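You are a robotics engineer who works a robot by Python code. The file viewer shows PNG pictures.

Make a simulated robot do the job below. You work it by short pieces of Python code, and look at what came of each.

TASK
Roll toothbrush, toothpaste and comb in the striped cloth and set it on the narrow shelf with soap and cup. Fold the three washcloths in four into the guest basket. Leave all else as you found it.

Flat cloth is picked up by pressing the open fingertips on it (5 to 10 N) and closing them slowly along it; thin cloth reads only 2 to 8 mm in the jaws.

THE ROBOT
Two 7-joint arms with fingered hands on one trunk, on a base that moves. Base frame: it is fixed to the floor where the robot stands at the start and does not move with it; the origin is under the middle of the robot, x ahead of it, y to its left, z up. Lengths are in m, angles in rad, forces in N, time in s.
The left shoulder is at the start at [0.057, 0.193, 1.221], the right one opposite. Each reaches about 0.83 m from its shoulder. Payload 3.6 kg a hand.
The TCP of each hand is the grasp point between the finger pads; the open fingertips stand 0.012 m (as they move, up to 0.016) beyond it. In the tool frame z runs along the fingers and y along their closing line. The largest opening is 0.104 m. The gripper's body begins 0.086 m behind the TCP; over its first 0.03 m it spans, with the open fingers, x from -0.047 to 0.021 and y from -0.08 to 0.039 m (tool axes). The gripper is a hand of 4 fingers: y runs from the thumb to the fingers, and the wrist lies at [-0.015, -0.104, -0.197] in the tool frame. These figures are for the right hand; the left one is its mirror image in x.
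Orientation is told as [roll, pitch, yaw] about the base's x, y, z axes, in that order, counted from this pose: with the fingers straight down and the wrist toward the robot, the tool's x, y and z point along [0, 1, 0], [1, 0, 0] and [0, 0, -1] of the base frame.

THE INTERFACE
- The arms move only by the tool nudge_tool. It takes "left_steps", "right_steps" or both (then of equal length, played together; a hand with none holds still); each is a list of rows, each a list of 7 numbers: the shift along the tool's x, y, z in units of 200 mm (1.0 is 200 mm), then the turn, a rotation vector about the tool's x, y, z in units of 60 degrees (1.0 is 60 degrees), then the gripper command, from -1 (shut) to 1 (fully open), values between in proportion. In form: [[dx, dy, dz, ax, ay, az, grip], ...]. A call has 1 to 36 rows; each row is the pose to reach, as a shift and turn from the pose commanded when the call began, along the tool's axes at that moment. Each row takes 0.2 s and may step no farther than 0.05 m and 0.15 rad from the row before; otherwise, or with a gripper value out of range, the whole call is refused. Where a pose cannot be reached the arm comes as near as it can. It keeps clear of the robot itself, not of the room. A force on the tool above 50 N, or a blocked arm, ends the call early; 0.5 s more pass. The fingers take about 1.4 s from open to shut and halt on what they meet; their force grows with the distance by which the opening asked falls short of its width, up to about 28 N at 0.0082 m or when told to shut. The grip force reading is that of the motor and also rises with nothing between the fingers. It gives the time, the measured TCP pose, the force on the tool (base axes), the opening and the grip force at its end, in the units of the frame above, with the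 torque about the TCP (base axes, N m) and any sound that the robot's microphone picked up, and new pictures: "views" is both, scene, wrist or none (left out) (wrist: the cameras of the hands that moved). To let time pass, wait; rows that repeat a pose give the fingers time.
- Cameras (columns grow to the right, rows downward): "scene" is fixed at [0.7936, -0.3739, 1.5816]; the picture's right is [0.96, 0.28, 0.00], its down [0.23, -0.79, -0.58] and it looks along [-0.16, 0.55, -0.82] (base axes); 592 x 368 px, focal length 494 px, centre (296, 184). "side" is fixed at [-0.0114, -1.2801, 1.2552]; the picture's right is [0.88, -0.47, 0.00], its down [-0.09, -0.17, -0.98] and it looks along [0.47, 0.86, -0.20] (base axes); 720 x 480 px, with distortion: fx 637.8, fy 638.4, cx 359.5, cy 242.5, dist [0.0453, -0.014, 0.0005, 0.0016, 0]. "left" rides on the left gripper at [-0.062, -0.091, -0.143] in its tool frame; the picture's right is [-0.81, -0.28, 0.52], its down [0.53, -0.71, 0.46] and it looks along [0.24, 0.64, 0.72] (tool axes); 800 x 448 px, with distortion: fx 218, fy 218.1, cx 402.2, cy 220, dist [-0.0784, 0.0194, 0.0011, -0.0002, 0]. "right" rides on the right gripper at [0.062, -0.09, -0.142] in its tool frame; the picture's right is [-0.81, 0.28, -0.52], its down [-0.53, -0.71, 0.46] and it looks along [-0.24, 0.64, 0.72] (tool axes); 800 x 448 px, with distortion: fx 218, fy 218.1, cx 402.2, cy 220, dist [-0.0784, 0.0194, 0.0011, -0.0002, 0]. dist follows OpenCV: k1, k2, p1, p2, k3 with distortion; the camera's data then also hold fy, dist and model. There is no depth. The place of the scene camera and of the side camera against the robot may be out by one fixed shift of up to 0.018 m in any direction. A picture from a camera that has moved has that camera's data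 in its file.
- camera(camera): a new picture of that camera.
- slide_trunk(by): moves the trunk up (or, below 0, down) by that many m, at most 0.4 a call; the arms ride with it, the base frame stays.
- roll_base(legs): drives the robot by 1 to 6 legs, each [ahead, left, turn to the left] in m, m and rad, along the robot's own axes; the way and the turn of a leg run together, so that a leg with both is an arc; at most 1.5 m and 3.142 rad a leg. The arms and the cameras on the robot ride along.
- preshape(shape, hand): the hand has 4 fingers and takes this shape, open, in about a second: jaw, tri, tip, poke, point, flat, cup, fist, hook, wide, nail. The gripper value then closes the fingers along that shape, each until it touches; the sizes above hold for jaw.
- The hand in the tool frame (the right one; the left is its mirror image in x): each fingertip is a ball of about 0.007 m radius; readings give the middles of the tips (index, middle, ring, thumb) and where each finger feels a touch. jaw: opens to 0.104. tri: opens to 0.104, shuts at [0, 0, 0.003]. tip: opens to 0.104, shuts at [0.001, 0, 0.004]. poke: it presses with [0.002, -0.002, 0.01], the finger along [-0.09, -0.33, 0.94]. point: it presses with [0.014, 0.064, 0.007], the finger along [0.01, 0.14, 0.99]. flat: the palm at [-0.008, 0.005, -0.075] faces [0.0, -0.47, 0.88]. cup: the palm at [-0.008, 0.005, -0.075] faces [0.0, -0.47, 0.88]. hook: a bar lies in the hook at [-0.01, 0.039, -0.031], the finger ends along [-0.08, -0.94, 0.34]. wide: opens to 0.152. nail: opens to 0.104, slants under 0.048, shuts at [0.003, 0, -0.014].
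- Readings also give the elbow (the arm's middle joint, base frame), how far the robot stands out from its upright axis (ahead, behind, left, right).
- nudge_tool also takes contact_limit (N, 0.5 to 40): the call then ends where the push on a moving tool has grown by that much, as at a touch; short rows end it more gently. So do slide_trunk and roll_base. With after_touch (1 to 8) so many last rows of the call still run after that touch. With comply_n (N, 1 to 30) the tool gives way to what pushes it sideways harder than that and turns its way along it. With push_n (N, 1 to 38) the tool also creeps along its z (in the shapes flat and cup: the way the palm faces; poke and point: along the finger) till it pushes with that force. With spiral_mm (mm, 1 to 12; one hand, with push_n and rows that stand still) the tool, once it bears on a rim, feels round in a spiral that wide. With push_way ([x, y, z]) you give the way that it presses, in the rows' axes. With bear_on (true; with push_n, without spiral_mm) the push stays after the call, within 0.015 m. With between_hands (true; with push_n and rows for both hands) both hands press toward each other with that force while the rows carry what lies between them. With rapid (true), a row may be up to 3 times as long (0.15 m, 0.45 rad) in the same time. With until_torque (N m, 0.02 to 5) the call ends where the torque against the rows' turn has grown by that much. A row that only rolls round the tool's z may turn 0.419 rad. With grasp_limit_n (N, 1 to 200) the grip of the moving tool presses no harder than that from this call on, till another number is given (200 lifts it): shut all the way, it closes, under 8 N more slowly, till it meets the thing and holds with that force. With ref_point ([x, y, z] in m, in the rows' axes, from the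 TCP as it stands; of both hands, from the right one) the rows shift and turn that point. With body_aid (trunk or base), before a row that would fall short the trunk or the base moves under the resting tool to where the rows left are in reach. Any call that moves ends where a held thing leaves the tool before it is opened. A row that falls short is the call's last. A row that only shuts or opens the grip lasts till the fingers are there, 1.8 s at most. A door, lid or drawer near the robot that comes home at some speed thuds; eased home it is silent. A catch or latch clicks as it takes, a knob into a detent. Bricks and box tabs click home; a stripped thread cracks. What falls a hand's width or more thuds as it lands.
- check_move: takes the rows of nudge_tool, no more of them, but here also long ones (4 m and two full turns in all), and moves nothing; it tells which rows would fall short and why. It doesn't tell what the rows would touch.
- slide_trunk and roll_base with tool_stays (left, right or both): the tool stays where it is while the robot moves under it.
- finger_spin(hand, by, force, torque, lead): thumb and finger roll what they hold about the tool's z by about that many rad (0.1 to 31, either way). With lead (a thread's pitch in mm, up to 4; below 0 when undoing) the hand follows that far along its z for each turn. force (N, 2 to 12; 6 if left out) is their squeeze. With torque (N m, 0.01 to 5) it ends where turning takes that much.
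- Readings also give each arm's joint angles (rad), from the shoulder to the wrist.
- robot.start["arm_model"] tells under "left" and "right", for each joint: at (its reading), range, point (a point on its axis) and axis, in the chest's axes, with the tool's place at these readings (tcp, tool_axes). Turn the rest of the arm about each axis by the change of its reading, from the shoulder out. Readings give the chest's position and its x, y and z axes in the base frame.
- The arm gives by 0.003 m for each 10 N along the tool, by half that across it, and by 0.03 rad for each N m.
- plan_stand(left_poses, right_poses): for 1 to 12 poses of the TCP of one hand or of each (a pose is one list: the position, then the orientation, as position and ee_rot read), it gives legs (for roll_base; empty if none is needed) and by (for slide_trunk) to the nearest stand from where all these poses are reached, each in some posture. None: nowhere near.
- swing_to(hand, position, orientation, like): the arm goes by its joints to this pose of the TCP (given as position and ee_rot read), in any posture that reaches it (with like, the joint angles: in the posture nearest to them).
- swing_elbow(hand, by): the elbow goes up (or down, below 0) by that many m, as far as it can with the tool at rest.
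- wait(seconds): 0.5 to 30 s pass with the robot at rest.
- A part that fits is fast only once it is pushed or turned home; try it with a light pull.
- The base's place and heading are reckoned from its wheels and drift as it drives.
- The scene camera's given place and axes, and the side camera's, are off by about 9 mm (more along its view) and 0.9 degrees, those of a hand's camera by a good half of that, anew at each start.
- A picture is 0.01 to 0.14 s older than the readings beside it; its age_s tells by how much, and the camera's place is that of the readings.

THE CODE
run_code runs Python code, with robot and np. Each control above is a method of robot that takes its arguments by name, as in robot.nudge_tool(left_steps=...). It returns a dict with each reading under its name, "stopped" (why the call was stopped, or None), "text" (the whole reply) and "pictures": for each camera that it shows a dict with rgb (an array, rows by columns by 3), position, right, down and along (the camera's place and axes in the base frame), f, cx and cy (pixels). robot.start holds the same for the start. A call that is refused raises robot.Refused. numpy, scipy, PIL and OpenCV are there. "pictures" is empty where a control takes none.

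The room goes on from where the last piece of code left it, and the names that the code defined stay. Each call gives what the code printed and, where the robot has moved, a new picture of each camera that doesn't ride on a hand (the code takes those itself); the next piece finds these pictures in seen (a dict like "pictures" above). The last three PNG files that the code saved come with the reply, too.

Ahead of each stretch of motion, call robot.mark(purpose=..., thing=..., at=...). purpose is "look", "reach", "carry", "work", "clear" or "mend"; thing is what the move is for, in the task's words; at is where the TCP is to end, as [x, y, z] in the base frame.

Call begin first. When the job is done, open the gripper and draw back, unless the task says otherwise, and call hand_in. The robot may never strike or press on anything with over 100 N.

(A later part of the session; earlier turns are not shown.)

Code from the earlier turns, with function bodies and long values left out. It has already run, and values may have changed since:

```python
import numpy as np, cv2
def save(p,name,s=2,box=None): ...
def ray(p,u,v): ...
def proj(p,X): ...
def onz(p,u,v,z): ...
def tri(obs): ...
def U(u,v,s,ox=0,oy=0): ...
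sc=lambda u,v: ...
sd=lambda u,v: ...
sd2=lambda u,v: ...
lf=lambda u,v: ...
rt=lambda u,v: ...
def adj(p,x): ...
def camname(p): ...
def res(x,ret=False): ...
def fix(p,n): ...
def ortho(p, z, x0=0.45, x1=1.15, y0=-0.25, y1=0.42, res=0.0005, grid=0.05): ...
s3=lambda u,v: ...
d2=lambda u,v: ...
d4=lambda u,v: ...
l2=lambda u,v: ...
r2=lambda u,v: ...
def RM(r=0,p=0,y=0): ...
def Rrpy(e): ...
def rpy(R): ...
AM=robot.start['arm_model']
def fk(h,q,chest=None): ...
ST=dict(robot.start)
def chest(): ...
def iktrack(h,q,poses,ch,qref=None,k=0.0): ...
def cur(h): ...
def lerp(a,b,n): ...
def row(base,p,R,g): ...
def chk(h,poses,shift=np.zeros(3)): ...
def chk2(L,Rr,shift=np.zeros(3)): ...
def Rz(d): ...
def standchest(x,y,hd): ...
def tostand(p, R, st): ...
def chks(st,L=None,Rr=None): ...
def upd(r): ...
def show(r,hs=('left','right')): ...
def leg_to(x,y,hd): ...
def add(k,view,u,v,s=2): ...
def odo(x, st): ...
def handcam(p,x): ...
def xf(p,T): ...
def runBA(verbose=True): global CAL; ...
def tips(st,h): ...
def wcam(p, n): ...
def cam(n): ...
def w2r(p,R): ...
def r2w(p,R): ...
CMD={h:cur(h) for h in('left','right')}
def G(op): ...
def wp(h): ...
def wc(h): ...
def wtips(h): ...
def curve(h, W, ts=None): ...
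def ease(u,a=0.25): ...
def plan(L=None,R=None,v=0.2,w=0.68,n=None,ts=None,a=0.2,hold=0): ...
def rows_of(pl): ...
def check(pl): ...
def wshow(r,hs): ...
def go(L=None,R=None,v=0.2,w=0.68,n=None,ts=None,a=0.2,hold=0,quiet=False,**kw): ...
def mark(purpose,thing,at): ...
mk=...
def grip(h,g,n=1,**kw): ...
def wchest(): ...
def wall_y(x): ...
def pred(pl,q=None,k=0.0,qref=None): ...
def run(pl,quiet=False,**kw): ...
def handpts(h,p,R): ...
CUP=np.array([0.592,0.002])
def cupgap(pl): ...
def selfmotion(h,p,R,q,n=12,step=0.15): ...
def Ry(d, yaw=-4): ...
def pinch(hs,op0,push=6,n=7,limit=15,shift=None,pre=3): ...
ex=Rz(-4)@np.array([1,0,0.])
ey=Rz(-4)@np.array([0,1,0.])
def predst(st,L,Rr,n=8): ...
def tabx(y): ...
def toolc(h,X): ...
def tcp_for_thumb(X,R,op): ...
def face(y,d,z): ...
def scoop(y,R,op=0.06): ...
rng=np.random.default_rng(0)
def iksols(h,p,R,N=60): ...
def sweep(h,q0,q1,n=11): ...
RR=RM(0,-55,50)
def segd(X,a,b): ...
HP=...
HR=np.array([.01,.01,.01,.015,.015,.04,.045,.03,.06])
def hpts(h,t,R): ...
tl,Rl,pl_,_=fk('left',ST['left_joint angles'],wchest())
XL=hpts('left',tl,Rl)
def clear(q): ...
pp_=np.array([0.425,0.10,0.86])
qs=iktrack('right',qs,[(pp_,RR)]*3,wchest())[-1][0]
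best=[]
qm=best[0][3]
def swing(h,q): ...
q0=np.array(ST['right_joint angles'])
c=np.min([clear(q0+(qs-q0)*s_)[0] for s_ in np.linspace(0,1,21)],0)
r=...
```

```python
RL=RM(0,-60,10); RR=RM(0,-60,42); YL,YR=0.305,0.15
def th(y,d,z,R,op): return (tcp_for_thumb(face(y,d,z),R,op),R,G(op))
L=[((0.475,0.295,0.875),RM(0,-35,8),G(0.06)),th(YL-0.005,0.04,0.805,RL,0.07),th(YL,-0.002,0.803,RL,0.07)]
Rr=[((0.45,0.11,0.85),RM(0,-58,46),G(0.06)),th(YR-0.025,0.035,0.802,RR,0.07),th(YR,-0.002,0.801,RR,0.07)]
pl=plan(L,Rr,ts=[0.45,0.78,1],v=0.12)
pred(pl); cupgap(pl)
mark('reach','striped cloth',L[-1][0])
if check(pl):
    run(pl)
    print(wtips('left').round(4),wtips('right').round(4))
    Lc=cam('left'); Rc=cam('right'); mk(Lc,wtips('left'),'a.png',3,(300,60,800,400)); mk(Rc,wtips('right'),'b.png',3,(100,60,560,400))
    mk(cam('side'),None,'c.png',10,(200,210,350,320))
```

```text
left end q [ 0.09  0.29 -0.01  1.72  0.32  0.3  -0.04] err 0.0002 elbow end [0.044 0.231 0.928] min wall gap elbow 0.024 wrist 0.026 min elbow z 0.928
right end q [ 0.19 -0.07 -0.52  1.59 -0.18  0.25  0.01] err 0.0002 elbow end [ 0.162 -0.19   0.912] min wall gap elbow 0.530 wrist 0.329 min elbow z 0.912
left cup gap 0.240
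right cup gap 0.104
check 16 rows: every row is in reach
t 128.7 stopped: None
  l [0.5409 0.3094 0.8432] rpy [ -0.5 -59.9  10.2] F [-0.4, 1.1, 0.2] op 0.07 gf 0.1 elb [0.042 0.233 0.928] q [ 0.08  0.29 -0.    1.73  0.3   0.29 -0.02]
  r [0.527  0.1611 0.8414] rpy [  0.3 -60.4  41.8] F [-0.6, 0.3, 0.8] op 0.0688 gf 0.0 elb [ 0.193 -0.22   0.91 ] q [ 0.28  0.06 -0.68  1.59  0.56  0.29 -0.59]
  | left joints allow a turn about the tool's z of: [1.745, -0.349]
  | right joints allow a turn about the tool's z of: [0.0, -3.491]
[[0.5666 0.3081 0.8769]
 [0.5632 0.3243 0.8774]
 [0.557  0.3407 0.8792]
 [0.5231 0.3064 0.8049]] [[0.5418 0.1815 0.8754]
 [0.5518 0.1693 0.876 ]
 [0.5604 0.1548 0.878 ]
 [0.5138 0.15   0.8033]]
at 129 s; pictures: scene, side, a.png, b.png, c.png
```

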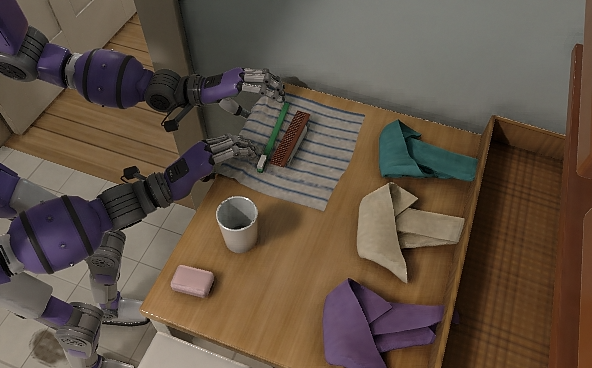

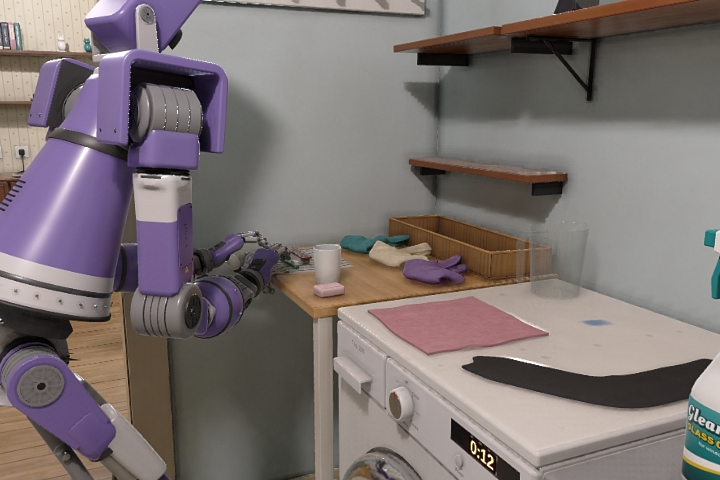

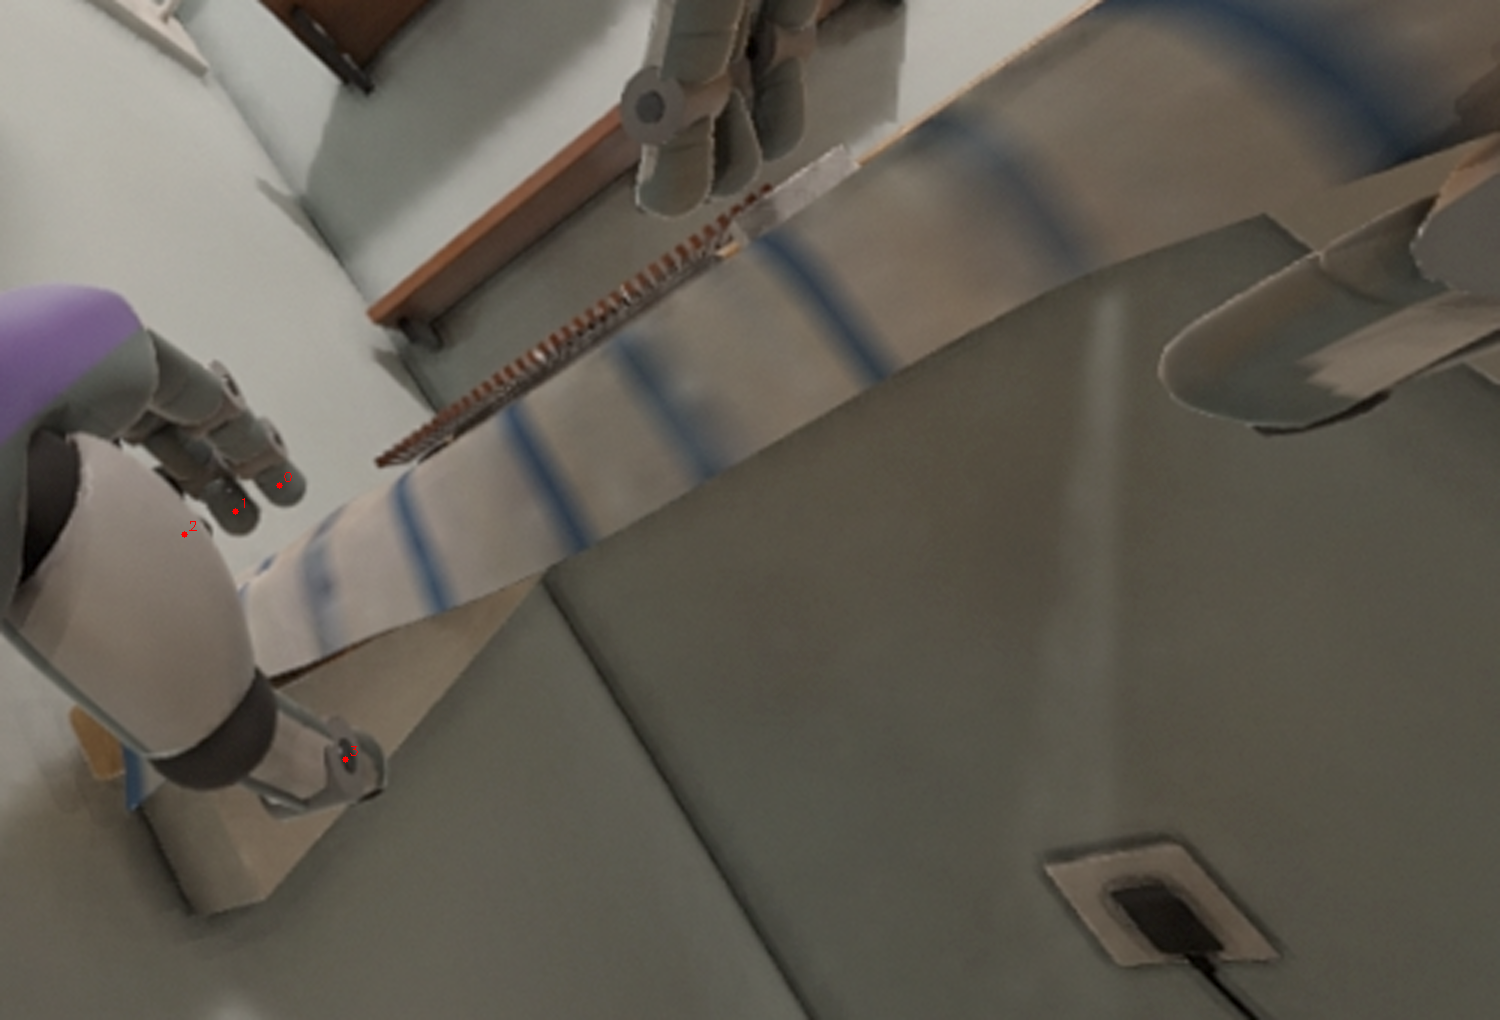

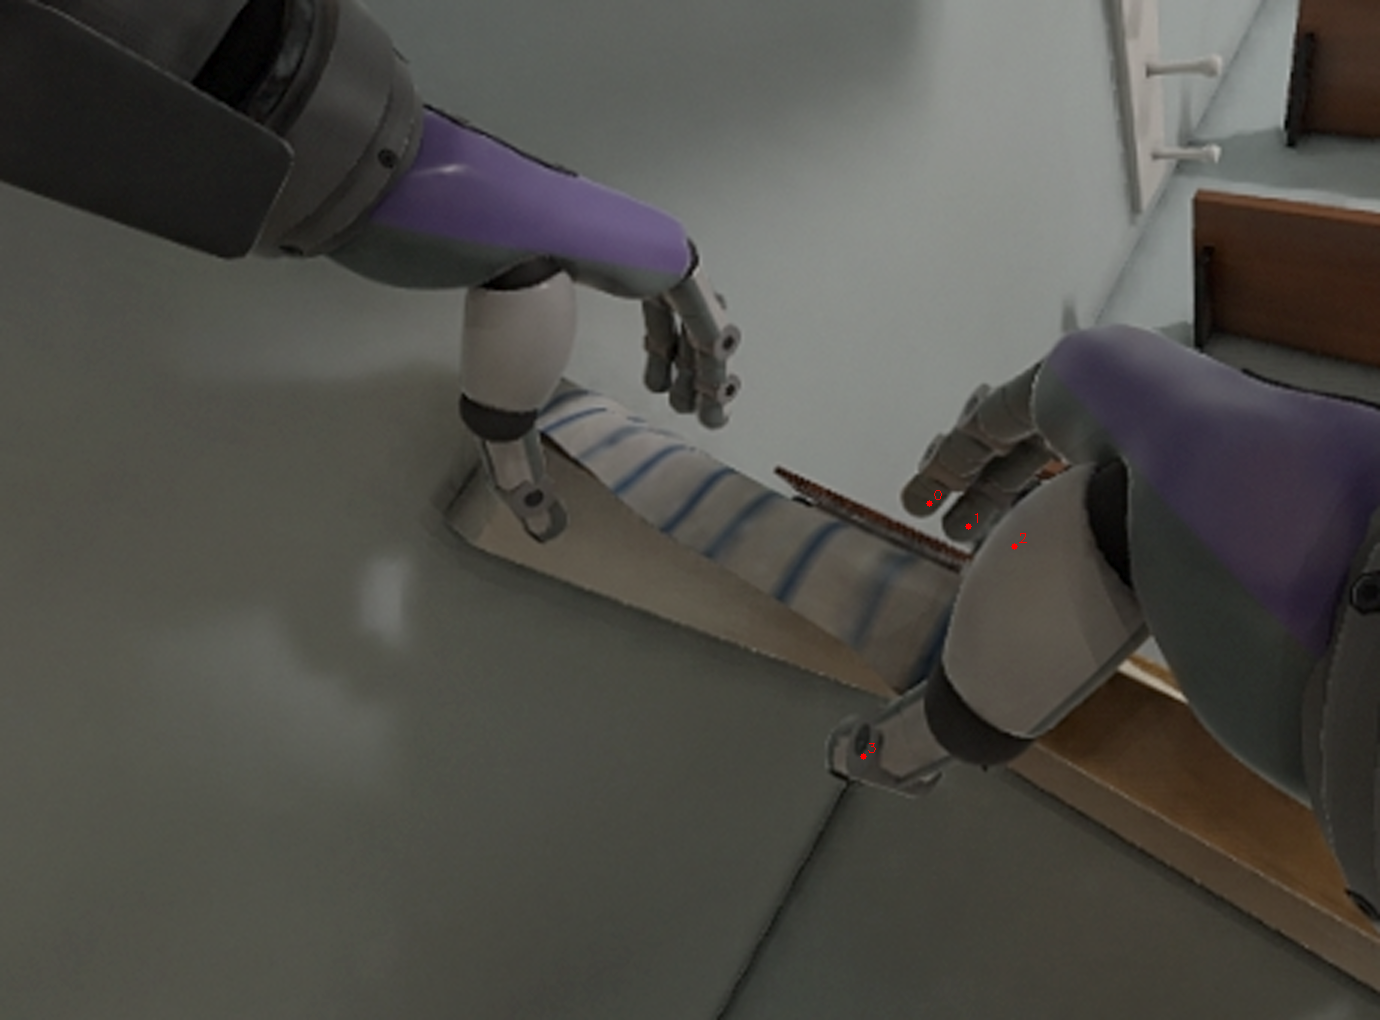

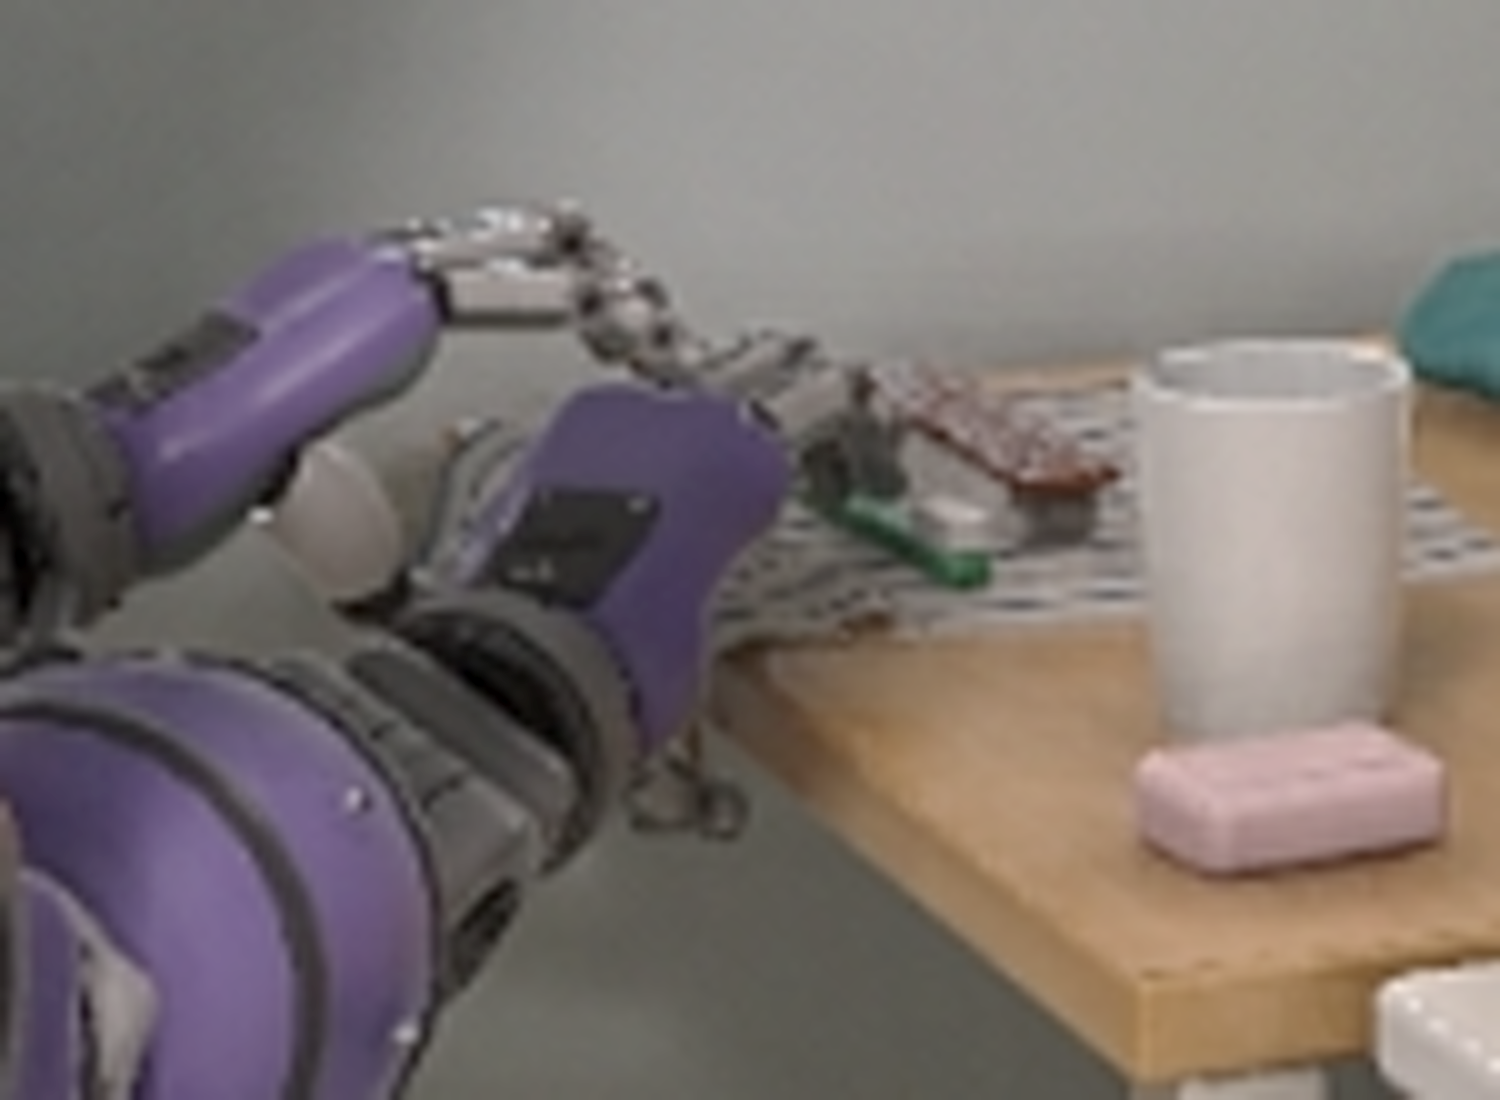

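```python
mark('work','striped cloth',th(YL,0.012,0.851,RL,0.04)[0])
path=[(-0.001,0.811,0.07),(0.007,0.816,0.066),(0.0115,0.823,0.062),(0.012,0.836,0.052),(0.012,0.851,0.04)]
L=[th(YL,d,z,RL,op) for d,z,op in path]; Rr=[th(YR,d,z,RR,op) for d,z,op in path]
pl=plan(L,Rr,v=0.03)
r=run(pl)
print(wtips('left').round(4),wtips('right').round(4))
Lc=cam('left'); Rc=cam('right'); mk(Lc,wtips('left'),'a.png',3,(300,60,800,400)); mk(Rc,wtips('right'),'b.png',3,(100,60,560,400))
mk(cam('scene'),None,'c.png',8,(190,60,380,230))
```

```text
t 131.3 stopped: None
  l [0.5174 0.3059 0.8746] rpy [ -0.5 -59.9  10.2] F [-0.2, 0.7, 0.4] op 0.0398 gf 0.0 elb [0.017 0.227 0.937] q [-0.02  0.28  0.05  1.9   0.31  0.2  -0.02]
  r [0.5032 0.1585 0.8742] rpy [  0.4 -60.3  41.7] F [-0.3, 0.2, 1.1] op 0.0388 gf 0.1 elb [ 0.163 -0.221  0.909] q [ 0.18  0.04 -0.65  1.77  0.64  0.18 -0.75]
  | left joints allow a turn about the tool's z of: [1.571, -0.349]
  | right joints allow a turn about the tool's z of: [0.0, -5.236]
[[0.5347 0.3028 0.8962]
 [0.5327 0.3199 0.8955]
 [0.527  0.3361 0.8983]
 [0.506  0.3036 0.8476]] [[0.5121 0.1739 0.8957]
 [0.5231 0.162  0.8963]
 [0.5306 0.1467 0.895 ]
 [0.4951 0.1519 0.8515]]
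at 131 s; pictures: scene, side, a.png, b.png, c.png
```

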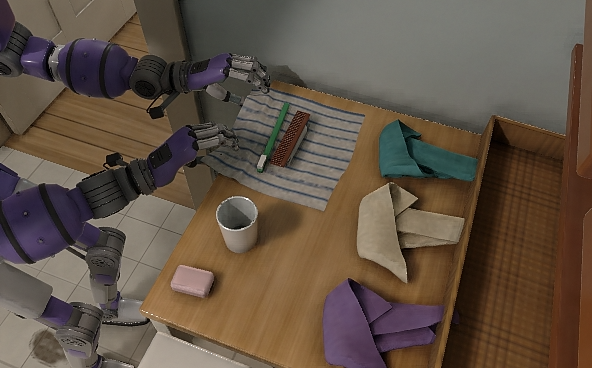

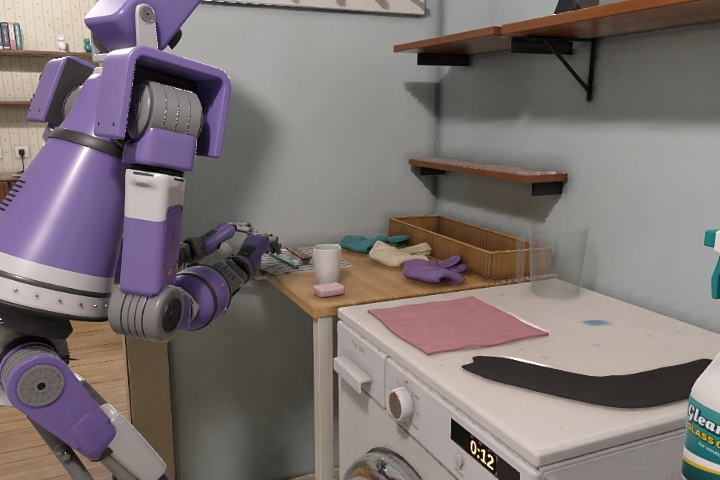

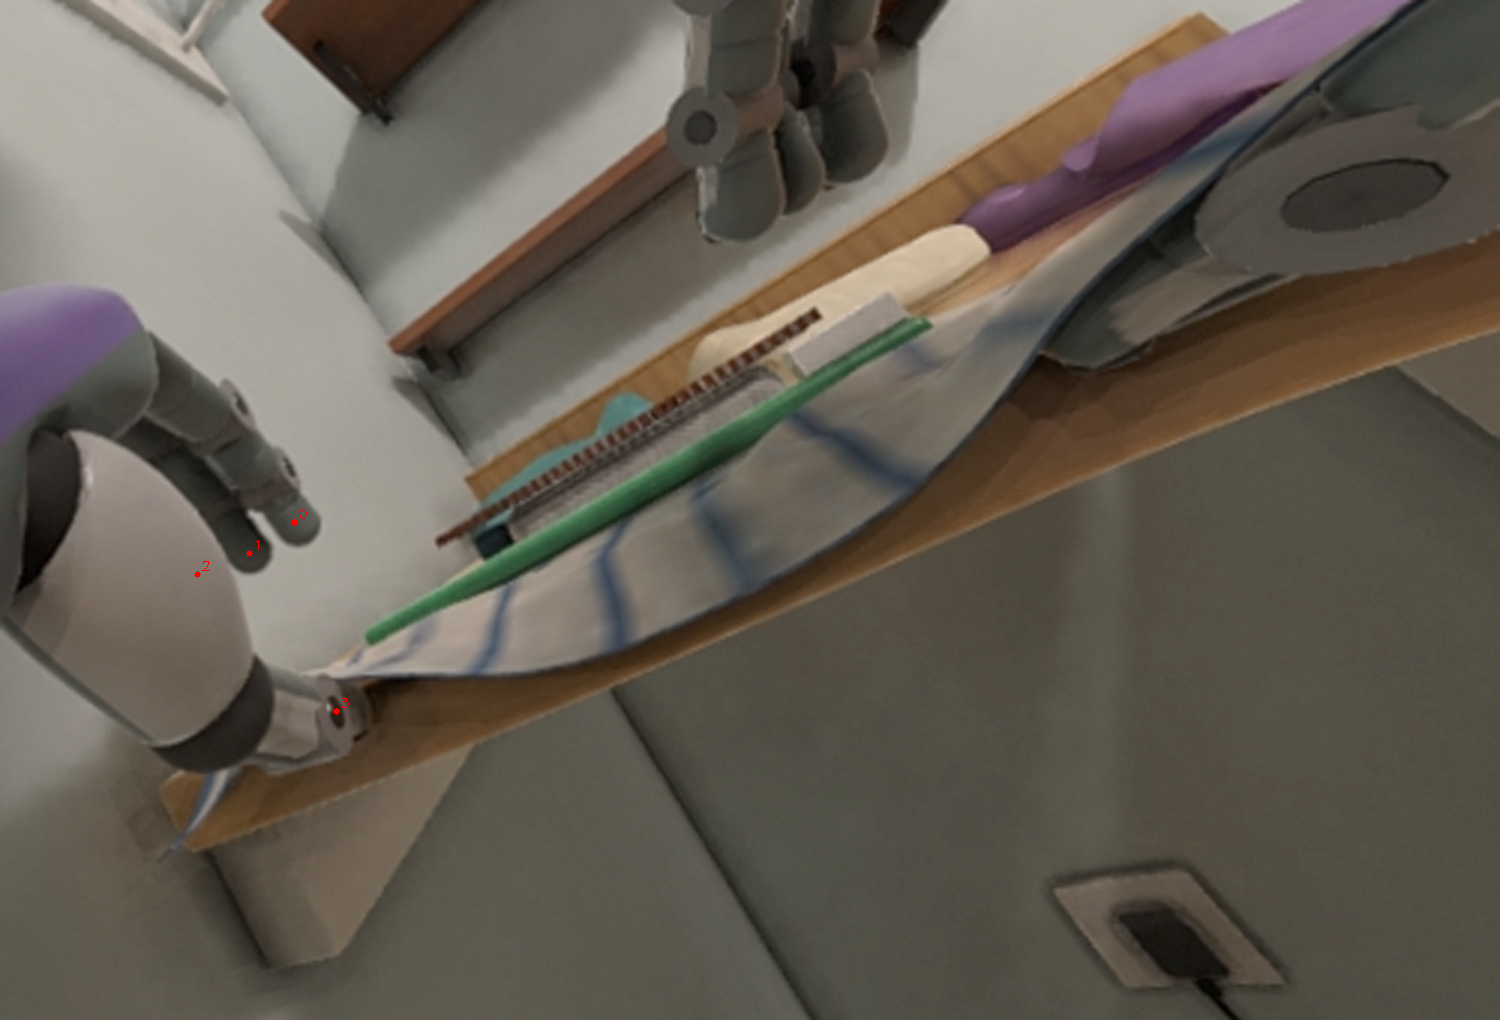

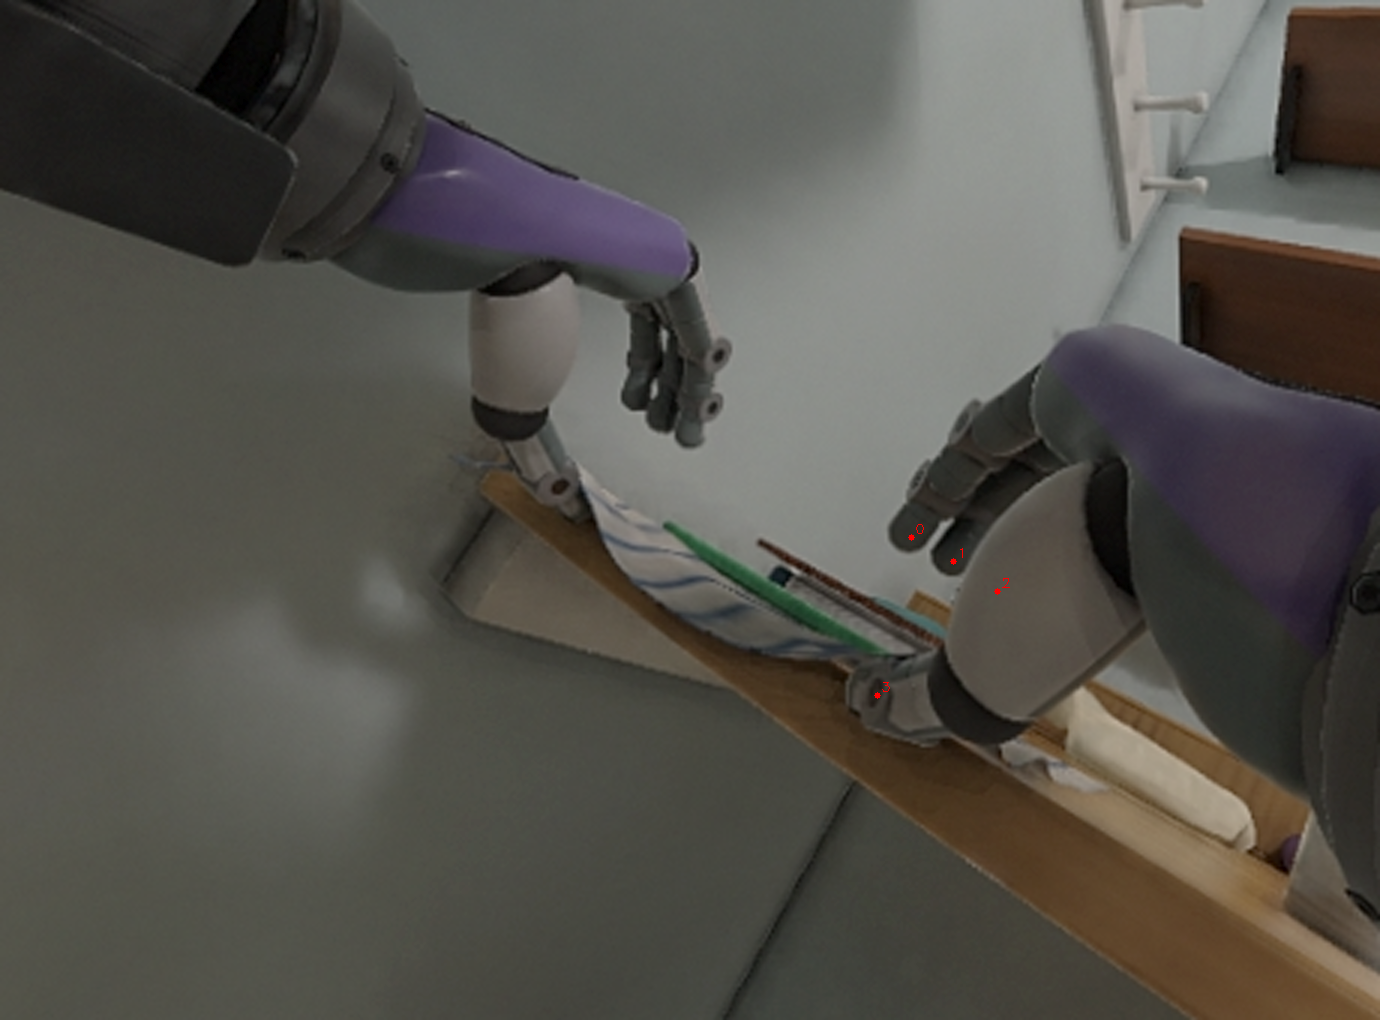

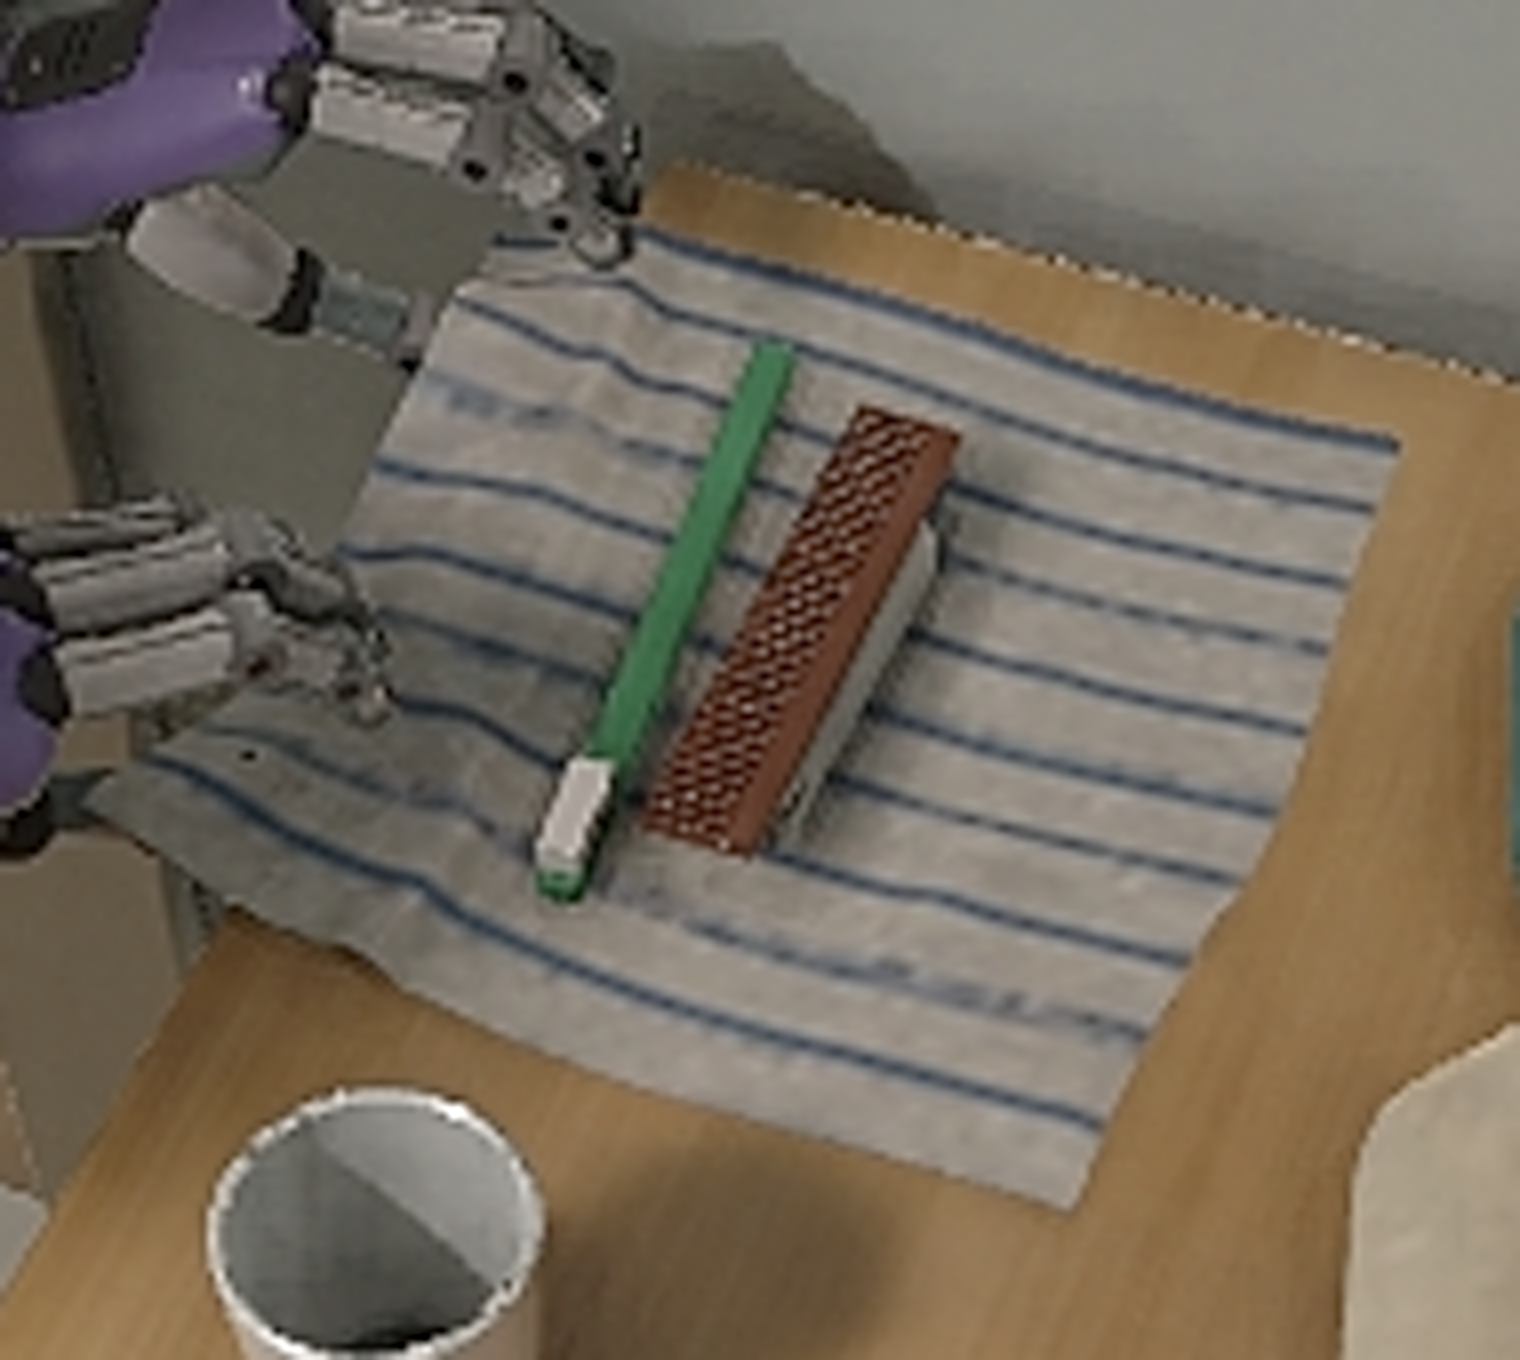

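```python
L=[th(YL,0.011,0.855,RL,0.02),th(YL,0.010,0.859,RL,0.0)]; Rr=[th(YR,0.011,0.855,RR,0.02),th(YR,0.010,0.859,RR,0.0)]
pl=plan(L,Rr,n=6,a=0,hold=3)
r=run(pl,grasp_limit_n=9)
print(wtips('left').round(4),wtips('right').round(4))
Lc=cam('left'); Rc=cam('right'); mk(Lc,wtips('left'),'a.png',3,(300,60,800,400)); mk(Rc,wtips('right'),'b.png',3,(100,60,560,400))
```

```text
t 133.7 stopped: None
  l [0.5123 0.3052 0.8686] rpy [ -0.5 -59.9  10.2] F [0.0, 0.1, 0.7] op 0.0 gf 8.9 elb [0.013 0.228 0.941] q [-0.03  0.29  0.05  1.89  0.31  0.24 -0.02]
  r [0.4997 0.1505 0.869 ] rpy [  0.4 -60.3  41.7] F [0.2, 0.6, 0.2] op 0.0001 gf 8.7 elb [ 0.162 -0.229  0.912] q [ 0.17  0.07 -0.66  1.77  0.64  0.21 -0.73]
  | left_mean force: [-0.16, -0.06, -0.19]
  | right_mean force: [0.13, -0.07, -0.05]
  | left joints allow a turn about the tool's z of: [1.571, -0.349]
  | right joints allow a turn about the tool's z of: [0.0, -5.061]
[[0.5193 0.2999 0.8694]
 [0.5156 0.3176 0.8682]
 [0.5072 0.3335 0.8671]
 [0.5124 0.3054 0.8597]] [[0.5001 0.1596 0.8698]
 [0.5112 0.1453 0.8688]
 [0.5179 0.1306 0.8693]
 [0.4998 0.1506 0.8596]]
at 134 s; pictures: scene, side, a.png, b.png
```

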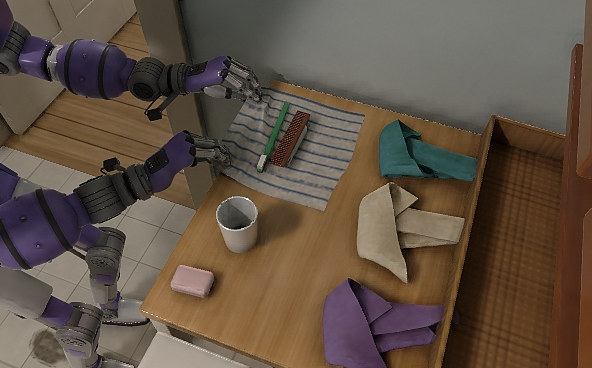

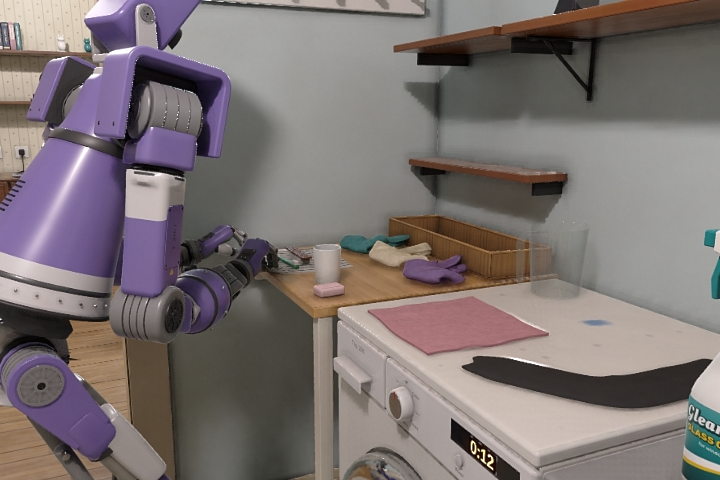

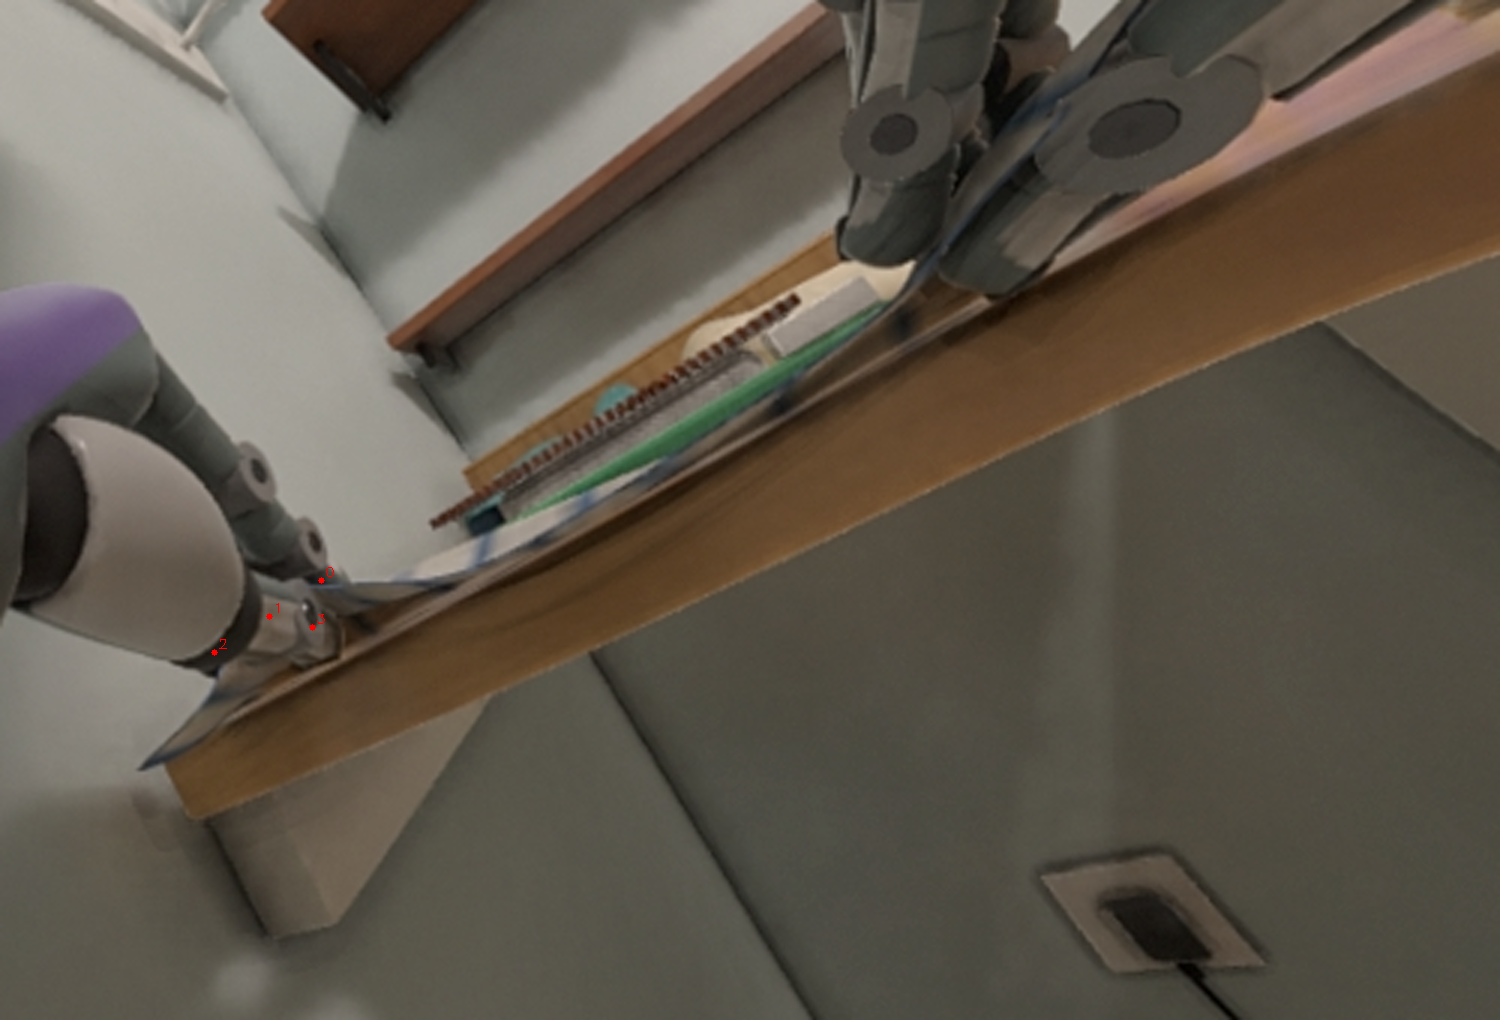

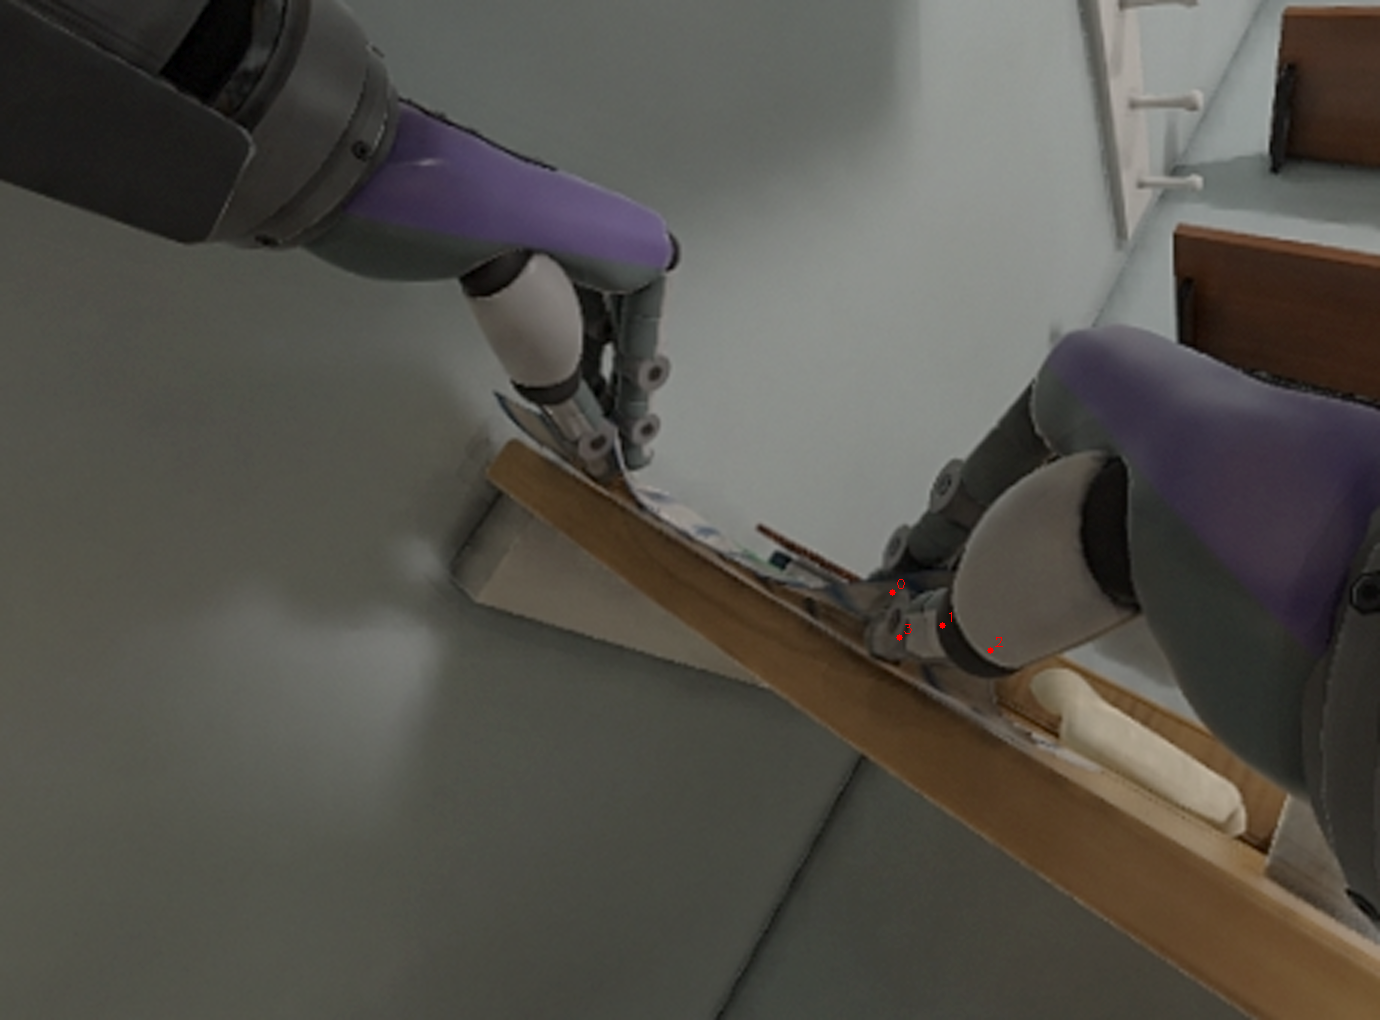

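```python
def rp(u,v,z): # room coordinates: u ahead of (0.507,0.228) along the room's x, v to the left
    return np.array([0.507,0.228,0])+u*ex+v*ey+np.array([0,0,z])
arc=[(0.012,0.895,-48),(0.040,0.922,-30),(0.085,0.936,-8)]
L=[(rp(u,0.0775,z),RM(0,p,yw)) for (u,z,p),yw in zip(arc,(9,8,7))]
Rr=[(rp(u,-0.0775,z),RM(0,p,yw)) for (u,z,p),yw in zip(arc,(38,32,25))]
pl=plan(L,Rr,v=0.08,w=0.5); pred(pl); cupgap(pl)
mark('work','striped cloth',rp(0.14,0.0775,0.875))
if check(pl):
    r=run(pl)
    Lc=cam('left'); Rc=cam('right'); mk(Lc,wtips('left'),'a.png',3,(300,60,800,400)); mk(cam('side'),None,'b.png',10,(230,200,380,310))
    mk(cam('scene'),None,'c.png',8,(190,60,380,230))
```

```text
left end q [ 0.74  0.37 -0.06  1.97  0.37 -1.47  0.12] err 0.0001 elbow end [0.225 0.293 0.956] min wall gap elbow 0.043 wrist 0.027 min elbow z 0.926
right end q [ 0.67 -0.4  -0.46  1.84 -0.4  -1.47  0.12] err 0.0001 elbow end [ 0.279 -0.066  0.957] min wall gap elbow 0.399 wrist 0.249 min elbow z 0.913
left cup gap 0.221
right cup gap 0.095
check 13 rows: every row is in reach
t 138.1 stopped: None
  l [0.5957 0.2989 0.9352] rpy [-0.1 -7.7  7.2] F [0.3, -0.1, -0.3] op 0.0 gf 8.8 elb [0.223 0.292 0.956] q [ 0.74  0.36 -0.05  1.98  0.36 -1.48  0.12]
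  r [0.5877 0.1467 0.9369] rpy [ 0.6 -8.1 25.1] F [-0.2, 0.8, 0.6] op 0.0001 gf 9.4 elb [ 0.313 -0.096  0.949] q [ 0.76 -0.26 -0.57  1.85  2.86  1.53 -2.85]
  | left joints allow a turn about the tool's z of: [3.491, -0.698]
  | right joints allow a turn about the tool's z of: [0.175, 0.0]
at 139 s; pictures: scene, side, a.png, b.png, c.png
```

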